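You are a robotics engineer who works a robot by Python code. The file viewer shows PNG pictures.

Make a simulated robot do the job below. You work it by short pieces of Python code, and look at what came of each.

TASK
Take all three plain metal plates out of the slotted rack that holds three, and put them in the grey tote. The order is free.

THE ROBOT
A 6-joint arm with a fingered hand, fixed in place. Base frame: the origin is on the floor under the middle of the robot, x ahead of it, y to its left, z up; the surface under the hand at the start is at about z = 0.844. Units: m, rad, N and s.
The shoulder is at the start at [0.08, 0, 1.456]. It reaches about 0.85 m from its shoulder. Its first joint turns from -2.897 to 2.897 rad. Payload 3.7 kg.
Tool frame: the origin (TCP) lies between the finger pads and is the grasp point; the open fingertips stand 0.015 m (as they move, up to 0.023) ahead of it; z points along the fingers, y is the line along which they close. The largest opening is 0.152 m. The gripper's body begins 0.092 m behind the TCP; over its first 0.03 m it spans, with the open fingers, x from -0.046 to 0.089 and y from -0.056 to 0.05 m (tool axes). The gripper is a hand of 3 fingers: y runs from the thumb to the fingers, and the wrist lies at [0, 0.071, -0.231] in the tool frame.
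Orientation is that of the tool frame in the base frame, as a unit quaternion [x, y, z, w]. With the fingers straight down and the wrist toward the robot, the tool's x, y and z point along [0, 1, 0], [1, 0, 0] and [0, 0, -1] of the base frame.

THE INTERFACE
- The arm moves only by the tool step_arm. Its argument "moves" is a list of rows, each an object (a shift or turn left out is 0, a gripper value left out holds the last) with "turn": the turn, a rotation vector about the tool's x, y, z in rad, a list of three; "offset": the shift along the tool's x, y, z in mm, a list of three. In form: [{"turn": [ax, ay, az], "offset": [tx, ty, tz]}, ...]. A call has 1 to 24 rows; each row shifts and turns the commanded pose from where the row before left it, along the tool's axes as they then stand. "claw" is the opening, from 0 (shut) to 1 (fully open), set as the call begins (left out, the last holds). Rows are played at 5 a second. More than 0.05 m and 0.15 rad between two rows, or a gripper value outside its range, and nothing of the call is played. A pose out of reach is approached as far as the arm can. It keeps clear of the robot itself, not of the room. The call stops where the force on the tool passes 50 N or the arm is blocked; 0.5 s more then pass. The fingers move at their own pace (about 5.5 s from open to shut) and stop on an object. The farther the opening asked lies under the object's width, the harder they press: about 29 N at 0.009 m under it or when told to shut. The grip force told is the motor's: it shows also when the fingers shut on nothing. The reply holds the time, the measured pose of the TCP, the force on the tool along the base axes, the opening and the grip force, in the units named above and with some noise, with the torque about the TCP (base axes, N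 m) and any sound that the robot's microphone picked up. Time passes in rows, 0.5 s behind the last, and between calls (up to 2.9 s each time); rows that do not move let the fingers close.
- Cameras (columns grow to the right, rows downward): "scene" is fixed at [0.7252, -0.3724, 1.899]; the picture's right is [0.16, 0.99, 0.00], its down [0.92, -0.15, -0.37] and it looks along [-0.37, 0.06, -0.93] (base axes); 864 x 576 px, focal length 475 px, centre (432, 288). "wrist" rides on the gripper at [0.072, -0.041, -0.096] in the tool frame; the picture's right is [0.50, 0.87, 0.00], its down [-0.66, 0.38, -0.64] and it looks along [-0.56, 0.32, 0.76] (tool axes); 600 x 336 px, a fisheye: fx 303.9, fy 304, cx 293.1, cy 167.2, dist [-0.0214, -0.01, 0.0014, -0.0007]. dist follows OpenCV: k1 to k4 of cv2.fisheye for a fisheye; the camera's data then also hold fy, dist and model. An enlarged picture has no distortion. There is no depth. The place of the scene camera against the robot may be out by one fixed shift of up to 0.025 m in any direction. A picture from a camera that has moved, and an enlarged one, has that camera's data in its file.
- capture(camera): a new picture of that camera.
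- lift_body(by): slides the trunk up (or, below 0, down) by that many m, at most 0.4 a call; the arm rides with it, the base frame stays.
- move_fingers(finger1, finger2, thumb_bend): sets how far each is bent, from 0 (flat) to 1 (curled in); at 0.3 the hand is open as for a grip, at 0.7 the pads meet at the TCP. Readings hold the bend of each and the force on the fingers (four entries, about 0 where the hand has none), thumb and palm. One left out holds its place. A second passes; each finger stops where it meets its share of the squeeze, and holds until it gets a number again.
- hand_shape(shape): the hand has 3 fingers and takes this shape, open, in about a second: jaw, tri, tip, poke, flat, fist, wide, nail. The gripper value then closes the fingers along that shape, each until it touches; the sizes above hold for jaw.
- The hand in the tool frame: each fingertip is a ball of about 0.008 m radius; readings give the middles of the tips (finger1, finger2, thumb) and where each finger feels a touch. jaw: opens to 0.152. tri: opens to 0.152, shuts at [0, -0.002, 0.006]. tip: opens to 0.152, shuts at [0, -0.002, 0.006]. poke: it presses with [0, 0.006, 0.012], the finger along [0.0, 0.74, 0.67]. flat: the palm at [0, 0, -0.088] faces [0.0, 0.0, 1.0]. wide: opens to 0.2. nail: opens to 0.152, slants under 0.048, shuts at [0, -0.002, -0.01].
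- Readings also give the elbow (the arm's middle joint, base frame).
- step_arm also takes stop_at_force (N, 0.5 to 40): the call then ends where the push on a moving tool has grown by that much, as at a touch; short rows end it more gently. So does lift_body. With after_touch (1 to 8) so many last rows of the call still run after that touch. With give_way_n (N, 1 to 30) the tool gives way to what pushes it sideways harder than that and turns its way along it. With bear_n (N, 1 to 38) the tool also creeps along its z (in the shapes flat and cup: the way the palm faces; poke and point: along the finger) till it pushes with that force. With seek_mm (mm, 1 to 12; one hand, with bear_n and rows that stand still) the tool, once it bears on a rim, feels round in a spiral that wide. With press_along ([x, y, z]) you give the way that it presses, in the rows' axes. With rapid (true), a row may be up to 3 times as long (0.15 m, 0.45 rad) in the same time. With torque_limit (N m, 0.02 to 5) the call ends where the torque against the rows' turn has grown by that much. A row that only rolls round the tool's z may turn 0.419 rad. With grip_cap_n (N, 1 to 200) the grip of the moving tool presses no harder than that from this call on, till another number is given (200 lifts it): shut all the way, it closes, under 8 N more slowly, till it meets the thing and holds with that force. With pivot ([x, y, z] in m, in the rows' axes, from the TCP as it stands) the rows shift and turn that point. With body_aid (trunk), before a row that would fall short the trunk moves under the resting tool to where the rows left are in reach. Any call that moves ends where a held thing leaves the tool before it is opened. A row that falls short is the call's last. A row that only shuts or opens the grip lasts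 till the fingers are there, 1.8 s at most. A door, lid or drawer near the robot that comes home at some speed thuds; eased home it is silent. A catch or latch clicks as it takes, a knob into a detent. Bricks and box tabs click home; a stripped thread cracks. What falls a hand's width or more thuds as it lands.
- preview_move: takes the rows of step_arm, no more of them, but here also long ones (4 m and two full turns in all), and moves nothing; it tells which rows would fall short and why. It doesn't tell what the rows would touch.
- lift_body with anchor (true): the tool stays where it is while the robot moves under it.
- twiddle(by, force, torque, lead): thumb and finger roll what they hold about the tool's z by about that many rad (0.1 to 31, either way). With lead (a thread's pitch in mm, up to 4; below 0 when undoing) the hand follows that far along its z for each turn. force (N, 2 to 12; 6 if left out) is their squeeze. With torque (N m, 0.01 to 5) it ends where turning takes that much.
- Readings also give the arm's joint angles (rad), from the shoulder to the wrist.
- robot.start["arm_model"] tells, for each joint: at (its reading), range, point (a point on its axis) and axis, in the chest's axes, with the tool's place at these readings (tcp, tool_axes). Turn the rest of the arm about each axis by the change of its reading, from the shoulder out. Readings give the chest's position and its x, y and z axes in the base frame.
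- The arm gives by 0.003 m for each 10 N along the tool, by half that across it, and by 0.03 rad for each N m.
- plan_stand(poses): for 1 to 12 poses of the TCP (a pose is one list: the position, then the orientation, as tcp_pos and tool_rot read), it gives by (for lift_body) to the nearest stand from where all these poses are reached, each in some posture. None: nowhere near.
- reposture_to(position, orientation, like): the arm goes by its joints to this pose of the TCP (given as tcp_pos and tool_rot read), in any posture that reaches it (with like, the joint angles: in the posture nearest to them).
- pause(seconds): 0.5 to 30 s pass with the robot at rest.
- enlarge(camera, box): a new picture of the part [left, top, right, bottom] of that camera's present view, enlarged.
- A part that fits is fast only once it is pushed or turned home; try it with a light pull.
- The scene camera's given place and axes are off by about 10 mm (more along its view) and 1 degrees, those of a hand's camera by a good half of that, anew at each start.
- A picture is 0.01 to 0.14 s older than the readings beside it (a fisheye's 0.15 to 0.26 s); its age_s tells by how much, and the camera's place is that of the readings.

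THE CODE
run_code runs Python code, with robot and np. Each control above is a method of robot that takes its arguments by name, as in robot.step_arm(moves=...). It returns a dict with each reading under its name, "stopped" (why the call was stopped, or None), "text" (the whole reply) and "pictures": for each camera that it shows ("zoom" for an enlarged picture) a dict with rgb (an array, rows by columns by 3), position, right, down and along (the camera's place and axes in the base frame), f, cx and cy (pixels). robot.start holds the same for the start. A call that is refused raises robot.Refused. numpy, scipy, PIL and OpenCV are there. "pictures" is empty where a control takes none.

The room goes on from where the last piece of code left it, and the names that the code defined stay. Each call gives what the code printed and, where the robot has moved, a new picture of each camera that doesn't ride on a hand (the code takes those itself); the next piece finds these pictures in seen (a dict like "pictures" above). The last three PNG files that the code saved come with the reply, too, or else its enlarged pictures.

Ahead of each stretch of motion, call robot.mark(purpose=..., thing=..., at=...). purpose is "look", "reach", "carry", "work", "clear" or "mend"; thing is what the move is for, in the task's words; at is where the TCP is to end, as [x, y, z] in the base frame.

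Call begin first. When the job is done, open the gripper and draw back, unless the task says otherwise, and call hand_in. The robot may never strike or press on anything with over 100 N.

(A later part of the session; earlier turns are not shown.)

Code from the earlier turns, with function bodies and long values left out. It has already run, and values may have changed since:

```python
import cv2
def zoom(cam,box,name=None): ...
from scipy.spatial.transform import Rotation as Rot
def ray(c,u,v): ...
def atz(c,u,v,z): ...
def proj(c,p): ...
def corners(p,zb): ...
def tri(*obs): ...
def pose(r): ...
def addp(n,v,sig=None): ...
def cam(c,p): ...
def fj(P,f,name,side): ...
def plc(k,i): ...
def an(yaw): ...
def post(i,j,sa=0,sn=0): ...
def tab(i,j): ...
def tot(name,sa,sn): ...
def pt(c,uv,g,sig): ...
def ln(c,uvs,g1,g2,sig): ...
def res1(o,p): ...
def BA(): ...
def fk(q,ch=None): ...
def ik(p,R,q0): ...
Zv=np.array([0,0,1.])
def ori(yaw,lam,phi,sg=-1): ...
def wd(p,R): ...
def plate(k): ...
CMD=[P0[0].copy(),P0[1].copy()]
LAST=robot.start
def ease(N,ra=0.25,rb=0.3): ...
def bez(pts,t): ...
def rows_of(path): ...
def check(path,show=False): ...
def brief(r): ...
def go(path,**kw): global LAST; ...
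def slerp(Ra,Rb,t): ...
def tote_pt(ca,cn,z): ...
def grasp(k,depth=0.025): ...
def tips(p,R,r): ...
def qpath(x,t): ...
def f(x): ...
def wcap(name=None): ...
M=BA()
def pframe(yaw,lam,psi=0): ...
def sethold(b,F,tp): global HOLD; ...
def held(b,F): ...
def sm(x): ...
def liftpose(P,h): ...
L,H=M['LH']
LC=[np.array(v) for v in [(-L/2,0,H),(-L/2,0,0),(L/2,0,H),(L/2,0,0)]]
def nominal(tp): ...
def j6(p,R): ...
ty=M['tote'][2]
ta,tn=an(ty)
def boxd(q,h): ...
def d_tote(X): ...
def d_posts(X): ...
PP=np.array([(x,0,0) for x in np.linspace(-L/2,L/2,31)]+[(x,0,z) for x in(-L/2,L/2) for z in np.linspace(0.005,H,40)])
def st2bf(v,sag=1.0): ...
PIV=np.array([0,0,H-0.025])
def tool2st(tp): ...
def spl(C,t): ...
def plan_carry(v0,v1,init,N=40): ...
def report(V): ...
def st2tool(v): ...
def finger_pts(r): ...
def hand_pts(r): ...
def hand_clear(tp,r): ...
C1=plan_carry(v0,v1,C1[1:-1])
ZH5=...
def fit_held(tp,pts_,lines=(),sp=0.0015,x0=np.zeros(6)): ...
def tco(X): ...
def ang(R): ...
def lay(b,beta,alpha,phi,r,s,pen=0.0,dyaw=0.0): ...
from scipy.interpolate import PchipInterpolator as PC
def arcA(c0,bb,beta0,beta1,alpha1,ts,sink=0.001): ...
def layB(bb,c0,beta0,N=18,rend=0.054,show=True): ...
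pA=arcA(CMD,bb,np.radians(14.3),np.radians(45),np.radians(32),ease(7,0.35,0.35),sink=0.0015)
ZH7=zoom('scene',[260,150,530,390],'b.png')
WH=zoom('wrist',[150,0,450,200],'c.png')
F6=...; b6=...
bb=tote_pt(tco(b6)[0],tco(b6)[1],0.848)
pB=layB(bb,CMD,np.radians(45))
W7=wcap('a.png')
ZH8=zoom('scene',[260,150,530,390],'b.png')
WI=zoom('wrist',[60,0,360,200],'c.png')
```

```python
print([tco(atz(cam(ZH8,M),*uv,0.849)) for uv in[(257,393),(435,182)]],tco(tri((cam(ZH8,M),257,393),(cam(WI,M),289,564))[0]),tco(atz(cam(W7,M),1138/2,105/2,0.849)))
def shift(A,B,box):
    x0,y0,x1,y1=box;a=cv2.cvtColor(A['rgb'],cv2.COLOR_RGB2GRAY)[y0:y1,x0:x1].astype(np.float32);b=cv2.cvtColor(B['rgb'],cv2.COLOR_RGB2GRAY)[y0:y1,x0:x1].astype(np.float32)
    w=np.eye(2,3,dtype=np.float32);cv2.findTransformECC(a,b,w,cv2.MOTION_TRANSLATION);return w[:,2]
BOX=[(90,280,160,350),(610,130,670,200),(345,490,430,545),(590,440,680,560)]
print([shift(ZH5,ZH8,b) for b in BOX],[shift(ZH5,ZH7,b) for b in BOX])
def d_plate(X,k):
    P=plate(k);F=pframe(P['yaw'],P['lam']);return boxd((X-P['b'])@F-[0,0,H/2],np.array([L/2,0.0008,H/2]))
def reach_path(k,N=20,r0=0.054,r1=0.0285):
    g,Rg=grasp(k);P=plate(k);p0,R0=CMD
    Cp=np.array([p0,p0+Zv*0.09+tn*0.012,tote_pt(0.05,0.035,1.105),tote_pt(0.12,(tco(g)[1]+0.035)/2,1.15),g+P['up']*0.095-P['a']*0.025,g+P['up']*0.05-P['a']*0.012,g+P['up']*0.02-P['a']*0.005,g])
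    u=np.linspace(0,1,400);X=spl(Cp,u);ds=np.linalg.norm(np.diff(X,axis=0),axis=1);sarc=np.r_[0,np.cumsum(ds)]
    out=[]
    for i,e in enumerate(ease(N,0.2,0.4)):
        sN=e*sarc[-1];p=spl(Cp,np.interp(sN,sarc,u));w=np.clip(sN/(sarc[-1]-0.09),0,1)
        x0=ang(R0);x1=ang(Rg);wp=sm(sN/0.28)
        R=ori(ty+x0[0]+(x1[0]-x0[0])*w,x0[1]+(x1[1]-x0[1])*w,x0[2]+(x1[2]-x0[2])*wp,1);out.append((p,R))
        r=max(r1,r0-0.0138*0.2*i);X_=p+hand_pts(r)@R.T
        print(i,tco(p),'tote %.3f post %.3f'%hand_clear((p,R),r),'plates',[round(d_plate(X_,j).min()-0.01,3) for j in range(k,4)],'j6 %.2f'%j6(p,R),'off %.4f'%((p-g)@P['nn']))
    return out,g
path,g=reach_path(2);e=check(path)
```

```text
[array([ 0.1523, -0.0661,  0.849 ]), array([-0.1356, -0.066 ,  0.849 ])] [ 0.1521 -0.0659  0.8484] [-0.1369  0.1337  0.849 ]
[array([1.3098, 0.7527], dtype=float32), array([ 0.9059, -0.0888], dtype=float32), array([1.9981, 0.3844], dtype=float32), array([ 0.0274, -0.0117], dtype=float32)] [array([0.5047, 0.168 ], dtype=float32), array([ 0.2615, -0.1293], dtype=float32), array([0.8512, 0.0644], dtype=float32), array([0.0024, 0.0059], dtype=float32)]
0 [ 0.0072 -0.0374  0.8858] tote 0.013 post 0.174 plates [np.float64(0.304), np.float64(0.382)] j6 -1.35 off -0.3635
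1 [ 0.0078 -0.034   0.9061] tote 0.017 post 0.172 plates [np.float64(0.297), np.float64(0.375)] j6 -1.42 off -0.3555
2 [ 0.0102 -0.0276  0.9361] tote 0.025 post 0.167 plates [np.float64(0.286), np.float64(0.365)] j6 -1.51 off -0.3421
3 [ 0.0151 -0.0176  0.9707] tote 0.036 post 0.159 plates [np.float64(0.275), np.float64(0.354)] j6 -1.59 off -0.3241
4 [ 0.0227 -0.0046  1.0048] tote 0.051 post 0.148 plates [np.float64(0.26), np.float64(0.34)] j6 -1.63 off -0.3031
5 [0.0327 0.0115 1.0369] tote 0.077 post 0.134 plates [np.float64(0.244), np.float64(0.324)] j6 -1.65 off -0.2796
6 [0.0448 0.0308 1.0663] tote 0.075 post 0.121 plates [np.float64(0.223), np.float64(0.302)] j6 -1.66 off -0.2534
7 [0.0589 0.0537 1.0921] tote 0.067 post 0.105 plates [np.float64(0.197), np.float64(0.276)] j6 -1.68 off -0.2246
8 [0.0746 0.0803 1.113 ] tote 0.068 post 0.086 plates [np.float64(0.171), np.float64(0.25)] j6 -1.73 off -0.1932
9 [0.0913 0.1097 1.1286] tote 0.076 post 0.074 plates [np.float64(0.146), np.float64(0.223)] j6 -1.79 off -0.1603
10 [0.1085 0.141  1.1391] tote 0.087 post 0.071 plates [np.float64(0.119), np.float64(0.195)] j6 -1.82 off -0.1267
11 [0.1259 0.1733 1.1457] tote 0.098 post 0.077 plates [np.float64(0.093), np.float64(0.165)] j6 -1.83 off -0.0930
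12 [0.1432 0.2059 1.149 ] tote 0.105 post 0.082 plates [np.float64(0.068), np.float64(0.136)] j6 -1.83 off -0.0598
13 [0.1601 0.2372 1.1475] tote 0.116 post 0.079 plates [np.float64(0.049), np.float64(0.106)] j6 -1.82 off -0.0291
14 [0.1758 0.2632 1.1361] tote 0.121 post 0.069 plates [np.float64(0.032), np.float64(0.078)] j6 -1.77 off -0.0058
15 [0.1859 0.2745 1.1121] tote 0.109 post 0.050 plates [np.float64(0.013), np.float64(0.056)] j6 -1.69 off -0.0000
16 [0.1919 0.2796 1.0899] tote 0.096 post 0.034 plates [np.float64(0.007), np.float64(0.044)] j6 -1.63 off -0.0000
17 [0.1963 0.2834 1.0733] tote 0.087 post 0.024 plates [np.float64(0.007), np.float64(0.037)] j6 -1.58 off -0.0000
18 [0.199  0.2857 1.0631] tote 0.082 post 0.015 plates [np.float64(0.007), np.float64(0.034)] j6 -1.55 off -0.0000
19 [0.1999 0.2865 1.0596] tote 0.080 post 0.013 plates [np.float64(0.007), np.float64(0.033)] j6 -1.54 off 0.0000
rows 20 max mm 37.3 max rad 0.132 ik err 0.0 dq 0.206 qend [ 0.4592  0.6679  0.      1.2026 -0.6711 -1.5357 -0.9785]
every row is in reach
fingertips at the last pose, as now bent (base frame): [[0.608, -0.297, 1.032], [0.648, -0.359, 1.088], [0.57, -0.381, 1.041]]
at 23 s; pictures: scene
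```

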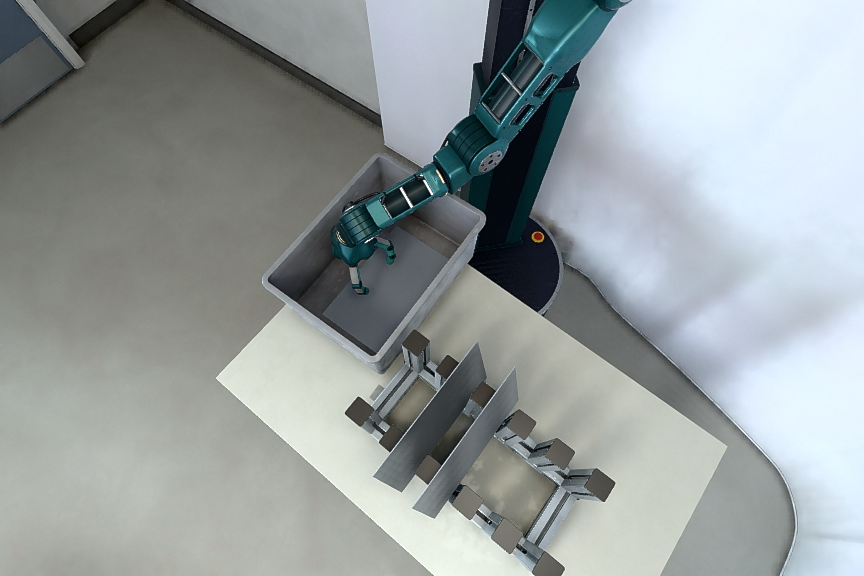

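```python
import io,contextlib
print(proj(cam(ZH8,M),plc(2,0)(M)),proj(cam(ZH8,M),plc(3,0)(M)))
M['tote']=M['tote']+np.r_[(tn*0.0012+ta*0.0003)[:2],0.002];ty=M['tote'][2];ta,tn=an(ty);TC=tote_pt(0,0,0)
def quiet(f,*a,**k):
    with contextlib.redirect_stdout(io.StringIO()): return f(*a,**k)
path,g=quiet(reach_path,2,N=22);e=check(path)
robot.mark(purpose='reach',thing='second plain metal plate',at=g.tolist())
r=go(path,claw=0.26)
if not r['stopped'] and np.linalg.norm(r['contact_force'])<2.5 and max(r['finger forces'])<1 and np.linalg.norm(pose(r)[0]-g)<0.004:
    r=go([tuple(CMD)],claw=0.0)
W8=wcap('a.png')
ZH9=zoom('scene',[350,310,550,510],'b.png')
print([proj(cam(ZH9,M),plc(2,i)(M)) for i in range(4)])
```

```text
[630.1214 457.875 ] [720.5148 519.845 ]
rows 22 max mm 33.9 max rad 0.12 ik err 0.0 dq 0.186 qend [ 0.4592  0.6679  0.      1.2026 -0.6711 -1.5357 -0.9785]
every row is in reach
fingertips at the last pose, as now bent (base frame): [[0.608, -0.297, 1.032], [0.648, -0.359, 1.088], [0.57, -0.381, 1.041]]
time: 28.3
tcp_pos: [0.606, -0.3427, 1.059]
tool_rot: [0.408, 0.847, -0.028, 0.34]
contact_force: [0.2, 0.2, -0.5]
wrist_torque: [0.02, 0.01, 0.0]
width: 0.039
grasp_force: 0.0
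shape: jaw
bend: [0.6, 0.6, 0.6]
finger forces: [0.1, 0.1, 0.0, 0.0, 0.1, 0.0]
fingertips: [[0.0246, 0.014, 0.0064], [-0.0243, 0.0144, 0.0062], [-0.0007, -0.0282, 0.0067]]
joint angles: [0.457, 0.668, 0.0, 1.196, -0.672, -1.527, -0.983]
elbow: [0.292, -0.1049, 1.2098]
joints allow a turn about the tool's z of: [4.189, -1.745]
trunk travel left (down, up): [-0.815, 0.025]
chest position: [-0.0006, 0.0009, 1.4547]
chest axes: [[1.0, 0.0, -0.0001], [0.0, 1.0, 0.0001], [0.0001, -0.0001, 1.0]]
err [ 0.0012  0.0019 -0.0006] [-0.0022  0.0033  0.0113]
time: 31.1
tcp_pos: [0.6054, -0.3429, 1.058]
tool_rot: [0.409, 0.847, -0.027, 0.338]
contact_force: [-0.7, 0.8, -2.4]
mean force: [-0.05, -0.46, -0.11]
wrist_torque: [-0.02, 0.02, -0.02]
width: 0.0041
grasp_force: 28.9
shape: jaw
bend: [0.71, 0.71, 0.68]
finger forces: [0.0, 0.1, 0.1, 0.0, 24.9, 0.1]
fingertips: [[0.0049, 0.0029, 0.0059], [-0.0052, 0.0027, 0.0047], [-0.0001, -0.0087, 0.0047]]
touch: [-, -, [0.0002, -0.0038, 0.0055]]
joint angles: [0.457, 0.668, 0.0, 1.199, -0.67, -1.531, -0.986]
elbow: [0.2962, -0.1069, 1.2089]
joints allow a turn about the tool's z of: [4.189, -1.745]
trunk travel left (down, up): [-0.815, 0.025]
chest position: [0.0004, -0.0012, 1.4543]
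chest axes: [[1.0, 0.0001, -0.0009], [-0.0001, 1.0, 0.0005], [0.0009, -0.0005, 1.0]]
err [ 0.0006  0.0017 -0.0016] [0.0018 0.0058 0.0102]
taken
[array([511.3895,  88.6145]), array([538.0209, 195.1375]), array([210.1408, 480.1333]), array([293.5162, 525.636 ])]
at 31 s; pictures: scene, a.png, b.png
```

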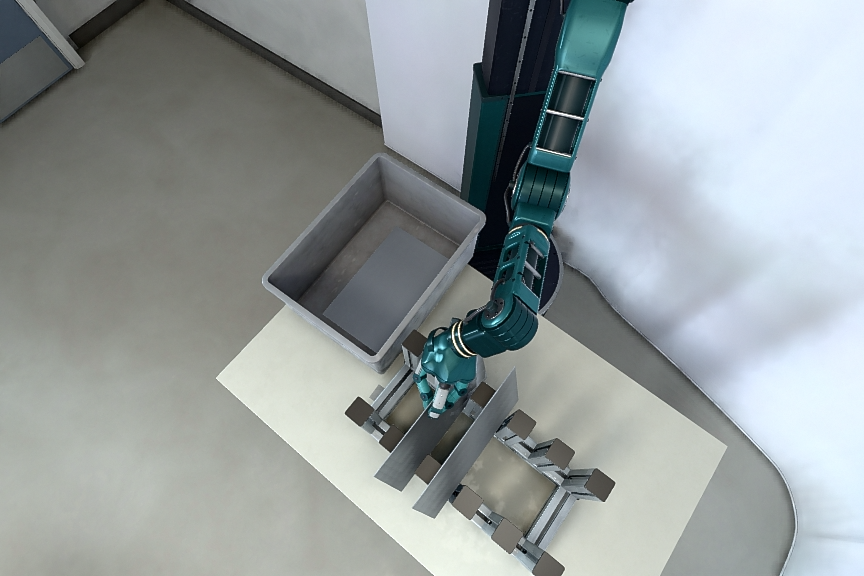

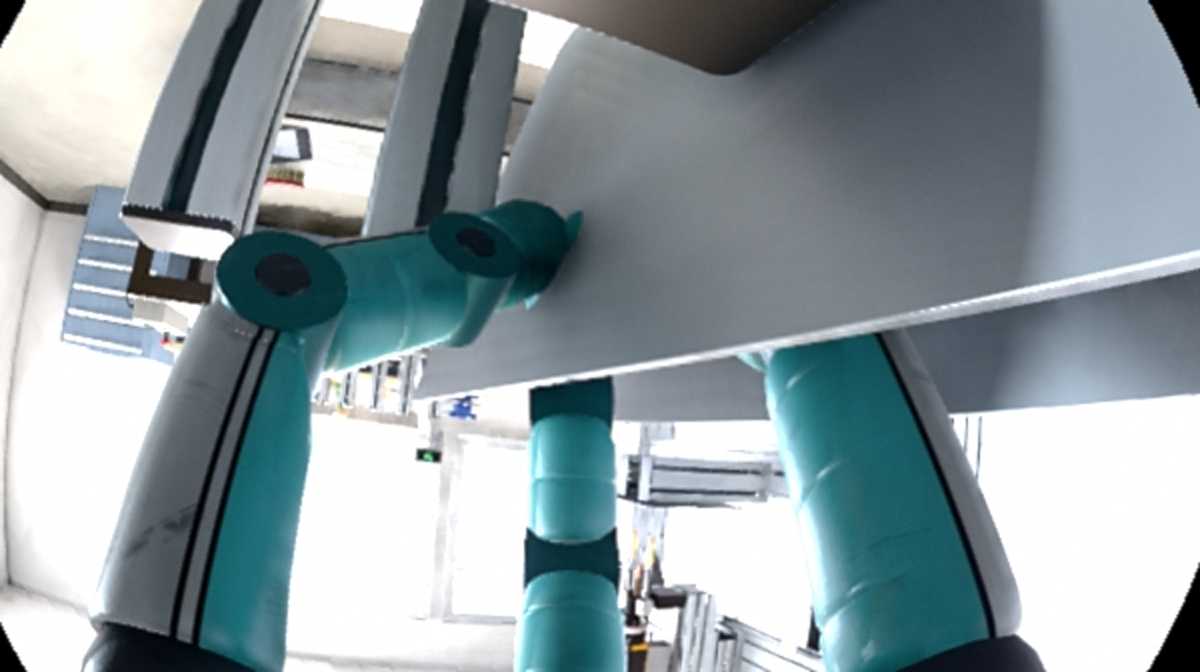

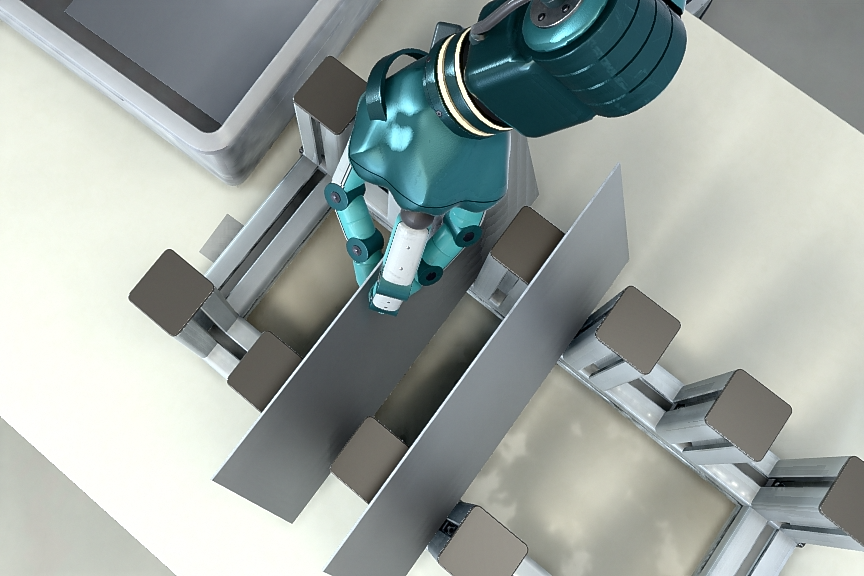

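```python
P=plate(2);sethold(P['b'],pframe(P['yaw'],P['lam']),CMD)
path=[liftpose(P,0.176*t) for t in ease(10,0.4,0.3)]
e=check(path)
robot.mark(purpose='carry',thing='second plain metal plate, to the grey tote',at=tote_pt(0.007,-0.033,0.88).tolist())
if e<0.002: r=go(path)
W9=wcap('a.png')
ZH10=zoom('scene',[320,290,590,530],'b.png')
bn,Fn=nominal(pose(LAST));print([proj(cam(ZH10,M),bn+Fn@c) for c in LC])
```

```text
rows 10 max mm 24.1 max rad 0.031 ik err 0.0 dq 0.051 qend [ 0.3941  0.9291  0.      1.3679 -0.8724 -1.8782 -1.3233]
every row is in reach
fingertips at the last pose, as now bent (base frame): [[0.613, -0.335, 1.231], [0.617, -0.34, 1.238], [0.607, -0.346, 1.233]]
time: 33.4
tcp_pos: [0.61, -0.3372, 1.239]
tool_rot: [0.392, 0.86, -0.093, 0.314]
contact_force: [0.8, -0.2, -7.3]
wrist_torque: [0.03, 0.03, 0.0]
width: 0.0041
grasp_force: 28.8
shape: jaw
bend: [0.71, 0.71, 0.68]
finger forces: [0.0, 0.0, 0.1, 0.1, 25.3, 0.1]
fingertips: [[0.0049, 0.0029, 0.0059], [-0.0052, 0.0027, 0.0047], [-0.0001, -0.0087, 0.0047]]
touch: [-, -, [-0.0003, -0.0045, 0.0043]]
joint angles: [0.389, 0.923, 0.0, 1.381, -0.878, -1.883, -1.33]
elbow: [0.3491, -0.1116, 1.2785]
joints allow a turn about the tool's z of: [0.175, -1.745]
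trunk travel left (down, up): [-0.815, 0.025]
chest position: [0.0004, -0.0014, 1.4543]
chest axes: [[1.0, 0.0, -0.0009], [0.0, 1.0, 0.0006], [0.0009, -0.0006, 1.0]]
err [-0.0006  0.002  -0.0003] [-0.0019  0.0033  0.0032]
taken
[array([530.5988,  50.1882]), array([515.7878, 148.4519]), array([216.271 , 459.7283]), array([272.559 , 473.9201])]
at 33 s; pictures: scene, a.png, b.png
```

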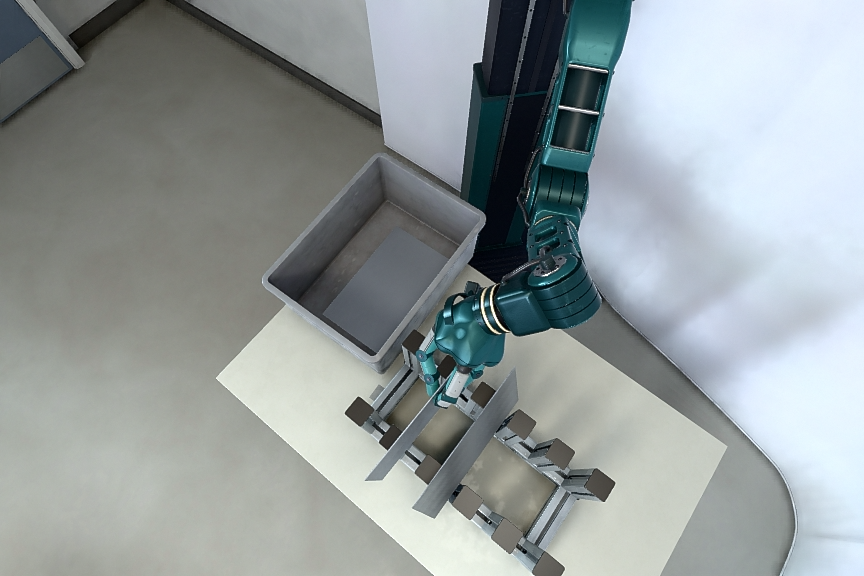

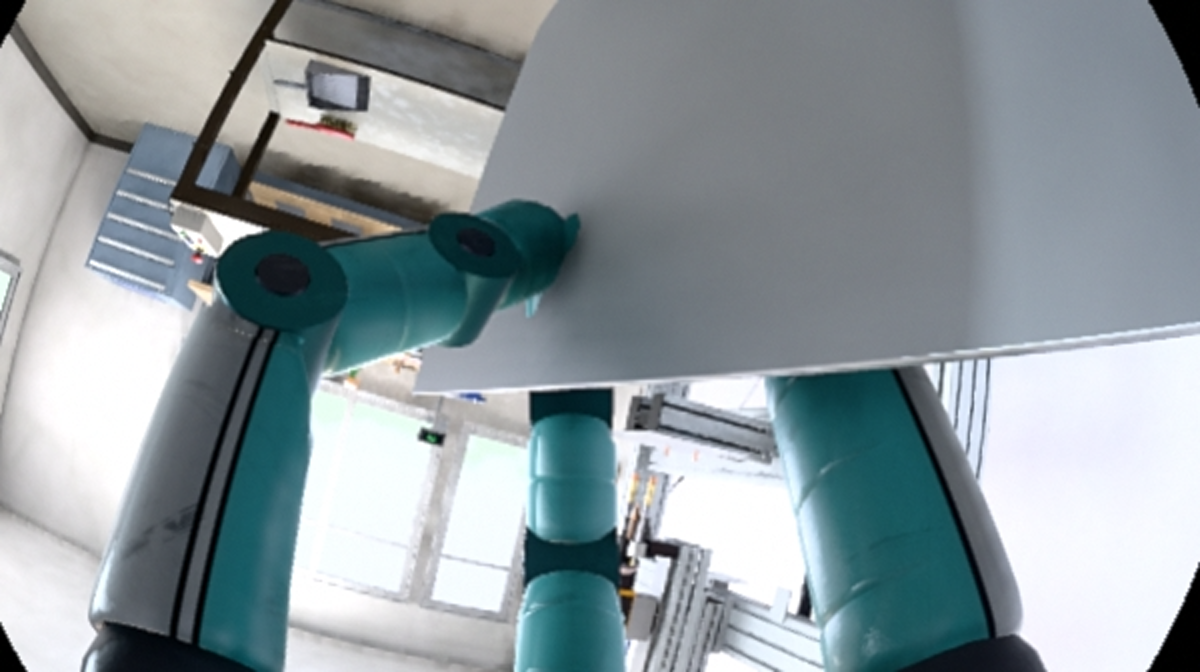

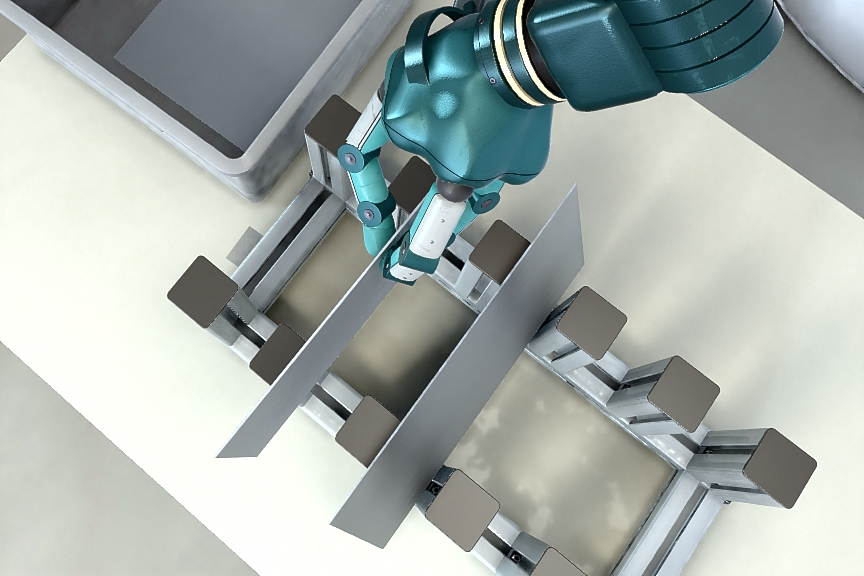

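```python
b7,F7=fit_held(pose(LAST),[(ZH10,2,(216,457)),(ZH10,3,(258,457)),(W9,2,(414/2,393/2))],sp=0.0015)
print(tco([b7+F7@c for c in LC]));print(np.degrees(np.arcsin(F7[:,2]@tn)),np.degrees(np.arcsin(F7[:,0]@tn)),np.degrees(ang(pose(LAST)[1])))
print([proj(cam(W9,M),b7+F7@[d,0,H])*2 for d in (-0.08,-0.1,-0.11,-0.12)])
```

```text
rot about a,nn,up (deg) [-3.7778  0.3242 -1.3855] shift [-0.0008  0.      0.0003] [-1.2676 -0.638  -0.056   0.0615  2.2792  0.2362 -0.5405  0.0245  0.1746]
[[0.0583 0.2993 1.2595]
 [0.057  0.3034 1.0603]
 [0.346  0.2801 1.2573]
 [0.3448 0.2843 1.058 ]]
-1.1866706375712524 -3.8026783101815553 [-2.4411 -4.9434 37.9496]
[array([838.8388, 329.8412]), array([1064.2087,  290.1017]), array([1202.6427,  262.9262]), array([1330.3383,  234.6626])]
at 33 s; pictures: none, as the robot has not moved
```

```python
SAG=0.58;YOFF=np.radians(2.0)
def st2bf(v,sag=None): return tote_pt(v[0],v[1],v[2]),pframe(ty+v[3],v[4]*SAG,v[5])
def st2tool(v):
    b,F=st2bf(v);Fh=pframe(ty+v[3]+YOFF,v[4],v[5]);return held(b+F@PIV-Fh@PIV,Fh)
v0=tool2st(CMD);v1=np.array([0.006,0.120,0.862,0,-0.38,0.006])
init=C1[1:-1].copy();init[0,1]+=0.06;init[1,1]+=0.02
C2=plan_carry(v0,v1,init)
V=spl(C2,ease(23,0.2,0.25));report(V)
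path=[st2tool(v) for v in V]
e=check(path)
pv=robot.preview_move(moves=rows_of(path))['text']
def minclear(V):
    X=np.array([b+PP@F.T for b,F in map(st2bf,V)]);return d_tote(X).min(),d_posts(X).min()
mc=minclear(spl(C2,np.linspace(0,1,200)));print(mc)
if e<0.002 and 'would fall short' not in pv and min(min(hand_clear(tp,0.008)) for tp in path)>0.012 and mc[0]>0.01 and mc[1]>0.014:
    r=go(path)
    ZH11=zoom('scene',[320,190,500,370],'b.png')
    WJ=zoom('wrist',[150,0,450,200],'c.png');WJ['pose']=pose(LAST)
```

```text
[ 0.2019  0.2945  1.0593 -0.0741 -0.087   0.0007] tote 0.150 post 0.021 j6 -1.882 tcp_n 0.289
[ 0.1919  0.2836  1.059  -0.0573 -0.0783  0.0027] tote 0.139 post 0.018 j6 -1.894 tcp_n 0.279
[ 0.1769  0.2666  1.0586 -0.0365 -0.0648  0.0057] tote 0.122 post 0.018 j6 -1.909 tcp_n 0.264
[ 0.1589  0.2458  1.0583 -0.0179 -0.0481  0.0093] tote 0.102 post 0.018 j6 -1.924 tcp_n 0.245
[ 0.14    0.2239  1.058  -0.0047 -0.0304  0.0132] tote 0.082 post 0.023 j6 -1.939 tcp_n 0.225
[ 0.1211  0.2028  1.0576  0.0039 -0.0133  0.0171] tote 0.062 post 0.017 j6 -1.951 tcp_n 0.205
[0.1022 0.183  1.0568 0.0101 0.0025 0.0211] tote 0.044 post 0.016 j6 -1.962 tcp_n 0.187
[0.0835 0.165  1.0554 0.015  0.0158 0.025 ] tote 0.031 post 0.016 j6 -1.972 tcp_n 0.170
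[0.0658 0.1491 1.0524 0.0186 0.024  0.0284] tote 0.024 post 0.022 j6 -1.979 tcp_n 0.155
[0.0499 0.1358 1.0472 0.0207 0.0247 0.031 ] tote 0.019 post 0.031 j6 -1.984 tcp_n 0.142
[0.0367 0.1256 1.0391 0.0212 0.0153 0.0323] tote 0.018 post 0.039 j6 -1.985 tcp_n 0.131
[ 0.0268  0.1187  1.0274  0.0199 -0.0062  0.032 ] tote 0.018 post 0.046 j6 -1.978 tcp_n 0.122
[ 0.0201  0.1149  1.0124  0.0173 -0.0385  0.0302] tote 0.020 post 0.050 j6 -1.961 tcp_n 0.114
[ 0.0158  0.1133  0.9949  0.0139 -0.0786  0.0274] tote 0.022 post 0.052 j6 -1.932 tcp_n 0.109
[ 0.0132  0.1132  0.976   0.0104 -0.1231  0.0238] tote 0.022 post 0.053 j6 -1.893 tcp_n 0.104
[ 0.0116  0.1139  0.9563  0.0072 -0.1688  0.02  ] tote 0.021 post 0.053 j6 -1.843 tcp_n 0.100
[ 0.0102  0.1146  0.9367  0.005  -0.213   0.0163] tote 0.020 post 0.052 j6 -1.787 tcp_n 0.096
[ 0.0089  0.1153  0.9175  0.0035 -0.2555  0.0129] tote 0.019 post 0.052 j6 -1.728 tcp_n 0.092
[ 0.0078  0.1163  0.8995  0.0025 -0.2951  0.0101] tote 0.018 post 0.051 j6 -1.670 tcp_n 0.089
[ 0.007   0.1175  0.884   0.0016 -0.3295  0.0081] tote 0.017 post 0.050 j6 -1.618 tcp_n 0.086
[ 0.0064  0.1187  0.8721  0.0008 -0.3566  0.0068] tote 0.015 post 0.048 j6 -1.578 tcp_n 0.085
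[ 0.0061  0.1196  0.8646  0.0002 -0.374   0.0062] tote 0.014 post 0.048 j6 -1.553 tcp_n 0.084
[ 0.006  0.12   0.862  0.    -0.38   0.006] tote 0.013 post 0.047 j6 -1.544 tcp_n 0.083
rows 23 max mm 28.1 max rad 0.046 ik err 0.0 dq 0.129 qend [ 1.0755  0.035   0.      2.1297 -0.2028 -1.5442 -1.6003]
every row is in reach
fingertips at the last pose, as now bent (base frame): [[0.324, -0.342, 1.032], [0.328, -0.349, 1.038], [0.319, -0.354, 1.03]]
(np.float64(0.013207806478936976), np.float64(0.01577961233291763))
time: 38.6
tcp_pos: [0.3215, -0.3461, 1.0376]
tool_rot: [0.397, 0.842, 0.047, 0.362]
contact_force: [0.1, 0.2, -7.4]
wrist_torque: [-0.05, 0.07, 0.01]
width: 0.0041
grasp_force: 28.1
shape: jaw
bend: [0.71, 0.71, 0.68]
finger forces: [0.0, 0.0, 0.1, 0.0, 27.8, 0.1]
fingertips: [[0.0049, 0.0029, 0.0059], [-0.0052, 0.0027, 0.0047], [-0.0001, -0.0087, 0.0047]]
touch: [-, -, [0.0004, -0.0043, 0.0053]]
joint angles: [1.072, 0.035, 0.0, 2.131, -0.209, -1.546, -1.6]
elbow: [0.1021, -0.0412, 1.1156]
joints allow a turn about the tool's z of: [0.698, -1.047]
trunk travel left (down, up): [-0.815, 0.025]
chest position: [-0.0, -0.0015, 1.4543]
chest axes: [[1.0, 0.0, -0.0006], [0.0, 1.0, 0.0008], [0.0006, -0.0008, 1.0]]
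err [ 0.0004  0.0005 -0.0011] [ 0.0008  0.0076 -0.0001]
at 39 s; pictures: scene, b.png, c.png
```

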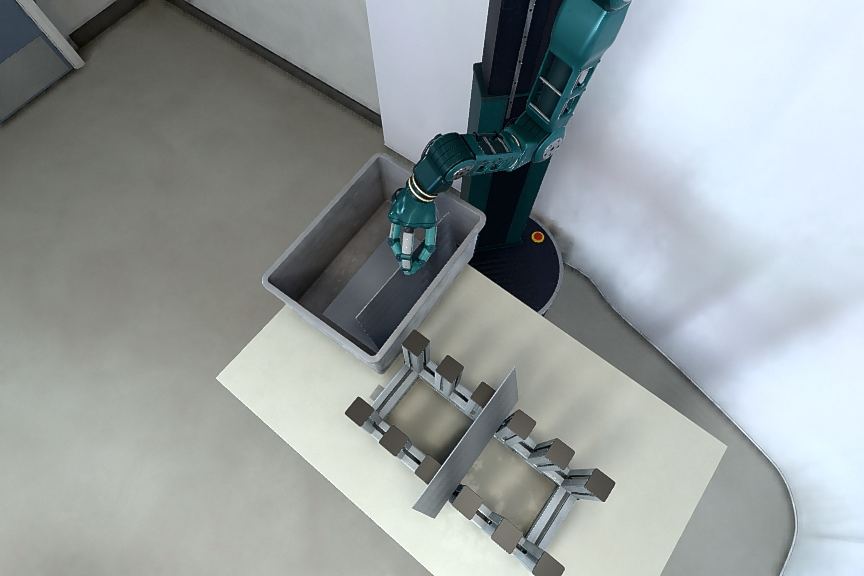

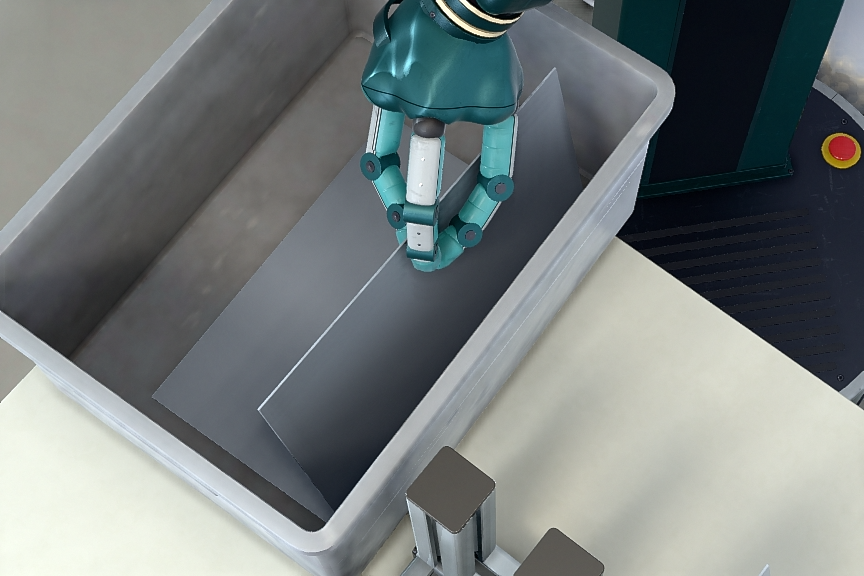

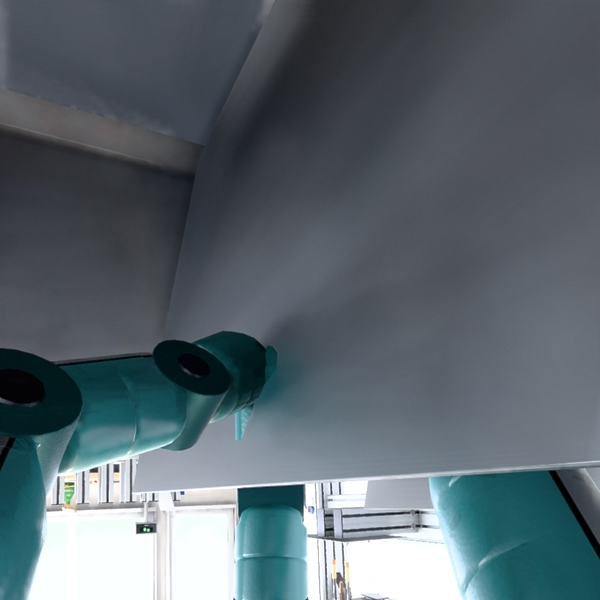

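```python
b8,F8=fit_held(pose(LAST),[(ZH11,2,(258,410)),(ZH11,0,(555,68)),(WJ,2,(133,491))],[(ZH11,2,3,(331,508)),(ZH11,0,1,(581,189)),(WJ,2,3,(195,176)),(WJ,2,3,(165,338)),(WJ,1,3,(274,2)),(WJ,0,2,(550,467))],sp=0.002)
print(tco([b8+F8@c for c in LC]));print(np.degrees(np.arcsin(F8[:,2]@tn)),np.degrees(np.arcsin(F8[:,0]@tn)),np.degrees(ang(pose(LAST)[1])),tco(pose(LAST)[0]))
```

```text
rot about a,nn,up (deg) [-10.777   -0.04    -4.5111] shift [0.0008 0.0005 0.0038] [ 0.2036  0.0864  0.1029 -0.0281  0.6626 -0.0316  0.4055  0.2407  1.9188
  0.2513 -0.2591 -0.2648  1.4073  0.3038 -0.0681]
[[-0.138   0.0831  1.0624]
 [-0.1406  0.1202  0.8666]
 [ 0.15    0.0707  1.0562]
 [ 0.1474  0.1077  0.8604]]
-10.721337154202367 -2.471092294195946 [  1.8561 -21.5085  37.9688] [0.0005 0.084  1.0376]
at 39 s; pictures: none, as the robot has not moved
```

```python
def setdown(bm,Fm,zf,cn=0.1255):
    c0=(CMD[0].copy(),CMD[1].copy());pin=c0[0]+c0[1]@[0,-0.004,0.0055];q=tco(bm)
    be=-np.arcsin(Fm[:,2]@tn);yw=-np.arcsin(Fm[:,0]@tn)*0.9;ip=-Fm[2,0]-0.005
    db=np.clip((cn-q[1])/0.172,0,np.radians(3.2));dn=cn-q[1]-db*0.172
    drop=q[2]+0.174*(np.cos(be)-np.cos(be+db))-zf;print('drop',drop,'tilt',np.degrees([db,yw,ip]),dn)
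    path=[]
    def at(dz,w):
        Q=Rot.from_rotvec((Zv*yw-Fm[:,1]*ip+ta*db/0.6)*w).as_matrix()
        return pin+Q@(c0[0]-pin)-Zv*dz+(tn*dn+ta*(0.007-q[0]-ip*0.174))*w,Q@c0[1]
    for dz,w in zip(list(np.array([0.2,0.5,0.75])*drop)+[drop-0.001+0.002*i for i in range(5)],[0.3,0.75,1,1,1,1,1,1]): path.append(at(dz,w))
    bb=tote_pt(0.007,cn,zf);ct=at(drop,1)
    pA=arcA(ct,bb,be+db,np.radians(44),np.radians(33),ease(7,0.35,0.35),sink=0.001)
    d=path[-1][0]-ct[0]
    print('hand clear',min(hand_clear(tp,0.009)[0] for tp in path+pA))
    return path+[(p+d,R) for p,R in pA],pA
path,pA=setdown(b8,F8,0.8495)
e=check(path)
r=go(path,stop_at_force=3.0,after_touch=7)
CMD[:]=pose(r);print(tco(CMD[0]),tco(pA[-1][0]))
ZH12=zoom('scene',[260,150,530,390],'b.png')
WK=zoom('wrist',[150,0,450,200],'c.png');WK['pose']=pose(LAST)
```

```text
drop 0.01608812782444835 tilt [3.2    2.224  0.9533] 0.001943998269580043
hand clear 0.02482618552285794
rows 15 max mm 17.5 max rad 0.045 ik err 0.0 dq 0.068 qend [ 1.4232  0.1232  0.      1.7233  0.1656 -1.3056 -1.8667]
every row is in reach
fingertips at the last pose, as now bent (base frame): [[0.271, -0.398, 0.966], [0.273, -0.405, 0.972], [0.266, -0.409, 0.962]]
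time: 42.5
tcp_pos: [0.2656, -0.4012, 0.9758]
tool_rot: [0.4, 0.812, 0.142, 0.401]
contact_force: [-1.1, 0.8, -1.5]
wrist_torque: [0.22, -0.31, -0.09]
width: 0.0042
grasp_force: 28.8
shape: jaw
bend: [0.71, 0.72, 0.68]
finger forces: [0.1, 0.0, 0.1, 0.0, 31.8, 0.1]
fingertips: [[0.0049, 0.0029, 0.0059], [-0.0052, 0.0027, 0.0047], [0.0, -0.0111, 0.0052]]
touch: [-, -, [-0.0007, -0.0062, 0.0053]]
joint angles: [1.431, 0.129, 0.0, 1.731, 0.178, -1.325, -1.871]
elbow: [0.0873, -0.0784, 1.1197]
joints allow a turn about the tool's z of: [1.222, -0.873]
a touch in row 7; it went on from row 9
trunk travel left (down, up): [-0.815, 0.025]
chest position: [-0.0001, 0.0, 1.4543]
chest axes: [[1.0, 0.0, 0.0001], [0.0, 1.0, 0.0002], [-0.0001, -0.0002, 1.0]]
err [-0.0012  0.0008  0.0047] [ 0.0023 -0.0095  0.0018]
[-0.0003  0.0055  0.9758] [0.0012 0.0058 0.9781]
at 43 s; pictures: scene, b.png, c.png
```

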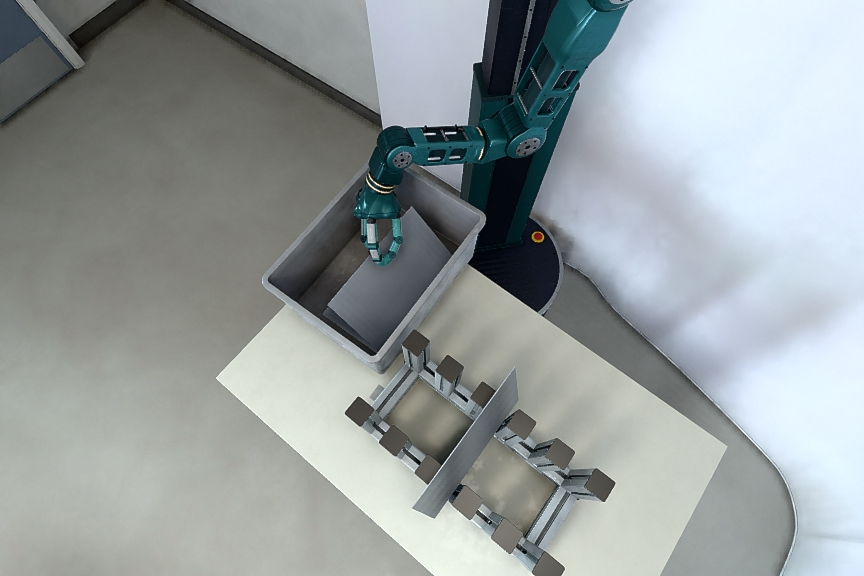

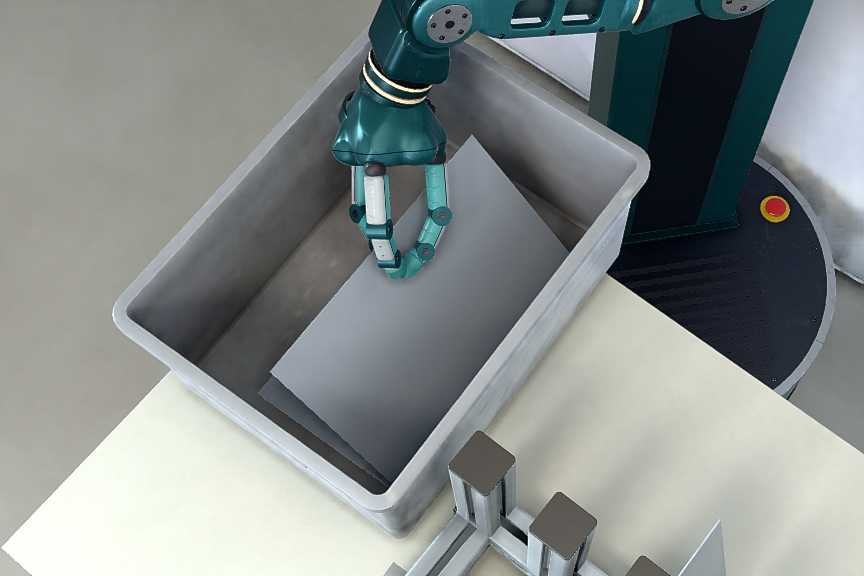

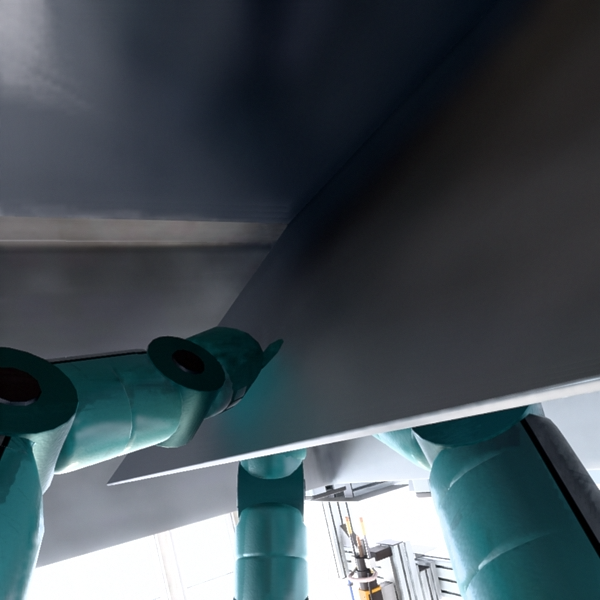

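```python
CMD[:]=[np.r_[path[-1][0][:2],pose(LAST)[0][2]-0.0003],path[-1][1]]
b9,F9=fit_held(pose(LAST),[(ZH12,2,(270,373)),(ZH12,0,(472,135)),(WK,2,(107,484))],[(ZH12,2,3,(388,481)),(ZH12,0,1,(568,252)),(WK,2,3,(220,324)),(WK,2,3,(285,230))],sp=0.003)
print(tco([b9+F9@c for c in LC]));be=-np.arcsin(F9[:,2]@tn);print(np.degrees(be),np.degrees(np.arcsin(F9[:,0]@tn)))
q=tco(b9);bb=tote_pt(q[0],min(q[1]+0.002,0.131),0.8485)
pB=layB(bb,CMD,be)
e=check(pB)
if e<0.002 and 0.119<q[1]<0.136 and min(hand_clear(tp,0.054)[0] for tp in pB[-4:])>0.009:
    r=go(pB,claw=0.6)
    W10=wcap('a.png')
    ZH13=zoom('scene',[260,150,530,390],'b.png')
    print([shift(ZH5,ZH13,b) for b in BOX[:3]])
```

```text
rot about a,nn,up (deg) [12.1791 -1.1804 -4.8202] shift [ 0.0019 -0.0012  0.0035] [-0.9074 -0.8034  0.0949  0.2284  0.7219 -0.3796  0.6241 -0.4029  1.1574
  0.1664 -0.0783  0.4143 -0.2673]
[[-0.138  -0.0134  0.9899]
 [-0.1373  0.1292  0.8507]
 [ 0.1503 -0.0169  0.9879]
 [ 0.151   0.1258  0.8487]]
45.70959029241436 -0.6836094215749031
0 r 0.009 rad 0.175 tcp [0.0012 0.0038 0.9735] tip [ 0.0054 -0.0009  0.9647] beta,gap [45.8    -0.0047 45.8    -0.0047] wall 0.036 j6 -1.32
1 r 0.012 rad 0.175 tcp [0.0012 0.0032 0.9721] tip [ 0.0054 -0.004   0.9619] beta,gap [47.2    -0.0014 46.2    -0.0051] wall 0.037 j6 -1.34
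2 r 0.015 rad 0.176 tcp [0.0012 0.0016 0.9694] tip [ 0.0054 -0.0082  0.9578] beta,gap [49.      0.0012 47.8    -0.0033] wall 0.037 j6 -1.35
3 r 0.017 rad 0.177 tcp [ 0.0014 -0.0014  0.9647] tip [ 0.0054 -0.0138  0.9519] beta,gap [51.6     0.0035 50.4    -0.0009] wall 0.035 j6 -1.38
4 r 0.020 rad 0.178 tcp [ 0.0016 -0.0049  0.9582] tip [ 0.0054 -0.0201  0.9443] beta,gap [54.8     0.0056 53.8     0.0019] wall 0.032 j6 -1.39
5 r 0.023 rad 0.179 tcp [ 0.0019 -0.0085  0.9506] tip [ 0.0054 -0.0265  0.9358] beta,gap [58.4     0.0077 57.2     0.0036] wall 0.029 j6 -1.41
6 r 0.026 rad 0.180 tcp [ 0.0023 -0.0116  0.9425] tip [ 0.0054 -0.0324  0.9268] beta,gap [61.8     0.009  60.8     0.0055] wall 0.028 j6 -1.43
7 r 0.028 rad 0.181 tcp [ 0.0027 -0.0139  0.9346] tip [ 0.0054 -0.0377  0.9182] beta,gap [64.4     0.0087 63.8     0.0063] wall 0.026 j6 -1.44
8 r 0.031 rad 0.183 tcp [ 0.0031 -0.0159  0.9266] tip [ 0.0054 -0.0426  0.9098] beta,gap [67.      0.0085 66.2     0.0056] wall 0.026 j6 -1.44
9 r 0.034 rad 0.185 tcp [ 0.0036 -0.0179  0.9177] tip [ 0.0054 -0.0476  0.9006] beta,gap [69.6     0.0074 69.      0.0051] wall 0.025 j6 -1.44
10 r 0.037 rad 0.187 tcp [ 0.004  -0.0197  0.9085] tip [ 0.0054 -0.0524  0.8912] beta,gap [72.6     0.0071 71.8     0.0042] wall 0.026 j6 -1.43
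11 r 0.039 rad 0.189 tcp [ 0.0044 -0.0211  0.8998] tip [ 0.0054 -0.0569  0.8825] beta,gap [75.2     0.006  74.4     0.0032] wall 0.028 j6 -1.41
12 r 0.042 rad 0.193 tcp [ 0.0047 -0.0223  0.8925] tip [ 0.0054 -0.0613  0.8754] beta,gap [77.6     0.0055 76.8     0.0027] wall 0.028 j6 -1.39
13 r 0.045 rad 0.198 tcp [ 0.005  -0.0249  0.8874] tip [ 0.0054 -0.0669  0.8704] beta,gap [80.2     0.0068 79.      0.0031] wall 0.025 j6 -1.37
14 r 0.048 rad 0.203 tcp [ 0.0052 -0.028   0.883 ] tip [ 0.0054 -0.0729  0.8661] beta,gap [83.      0.0089 81.6     0.0048] wall 0.022 j6 -1.35
15 r 0.050 rad 0.208 tcp [ 0.0053 -0.0299  0.8802] tip [ 0.0054 -0.0777  0.8633] beta,gap [90.      0.0226 83.8     0.0073] wall 0.020 j6 -1.34
16 r 0.053 rad 0.211 tcp [ 0.0054 -0.0307  0.8794] tip [ 0.0054 -0.0814  0.8623] beta,gap [90.      0.0218 90.      0.0214] wall 0.019 j6 -1.34
17 r 0.054 rad 0.214 tcp [ 0.0054 -0.0328  0.8791] tip [ 0.0054 -0.0844  0.862 ] beta,gap [90.      0.0215 90.      0.0211] wall 0.017 j6 -1.33
rows 18 max mm 9.4 max rad 0.075 ik err 0.0 dq 0.084 qend [ 1.169   0.4976  0.      1.005  -0.464  -1.3324 -1.8844]
every row is in reach
fingertips at the last pose, as now bent (base frame): [[0.242, -0.427, 0.875], [0.249, -0.434, 0.876], [0.236, -0.44, 0.872]]
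time: 47.1
tcp_pos: [0.2431, -0.4329, 0.8793]
tool_rot: [0.377, 0.92, 0.095, 0.039]
contact_force: [1.2, -0.1, 0.3]
wrist_torque: [0.0, -0.03, 0.03]
width: 0.0912
grasp_force: 0.1
shape: jaw
bend: [0.46, 0.46, 0.46]
finger forces: [0.1, 0.0, 0.1, 0.0, 0.0, 0.1]
fingertips: [[0.0457, 0.0268, 0.0063], [-0.0466, 0.0276, 0.0063], [-0.0001, -0.0542, 0.0062]]
joint angles: [1.168, 0.503, 0.0, 0.998, -0.466, -1.328, -1.887]
elbow: [0.1557, -0.1794, 1.173]
joints allow a turn about the tool's z of: [0.698, -0.873]
trunk travel left (down, up): [-0.815, 0.025]
chest position: [-0.0, 0.0, 1.4543]
chest axes: [[1.0, 0.0, 0.0], [0.0, 1.0, 0.0002], [0.0, -0.0002, 1.0]]
err [ 0.0005 -0.0005  0.0002] [-0.0026  0.0024  0.0052]
taken
[array([1.4095, 0.8779], dtype=float32), array([1.0711, 0.0513], dtype=float32), array([1.9378, 0.7225], dtype=float32)]
at 47 s; pictures: scene, a.png, b.png
```

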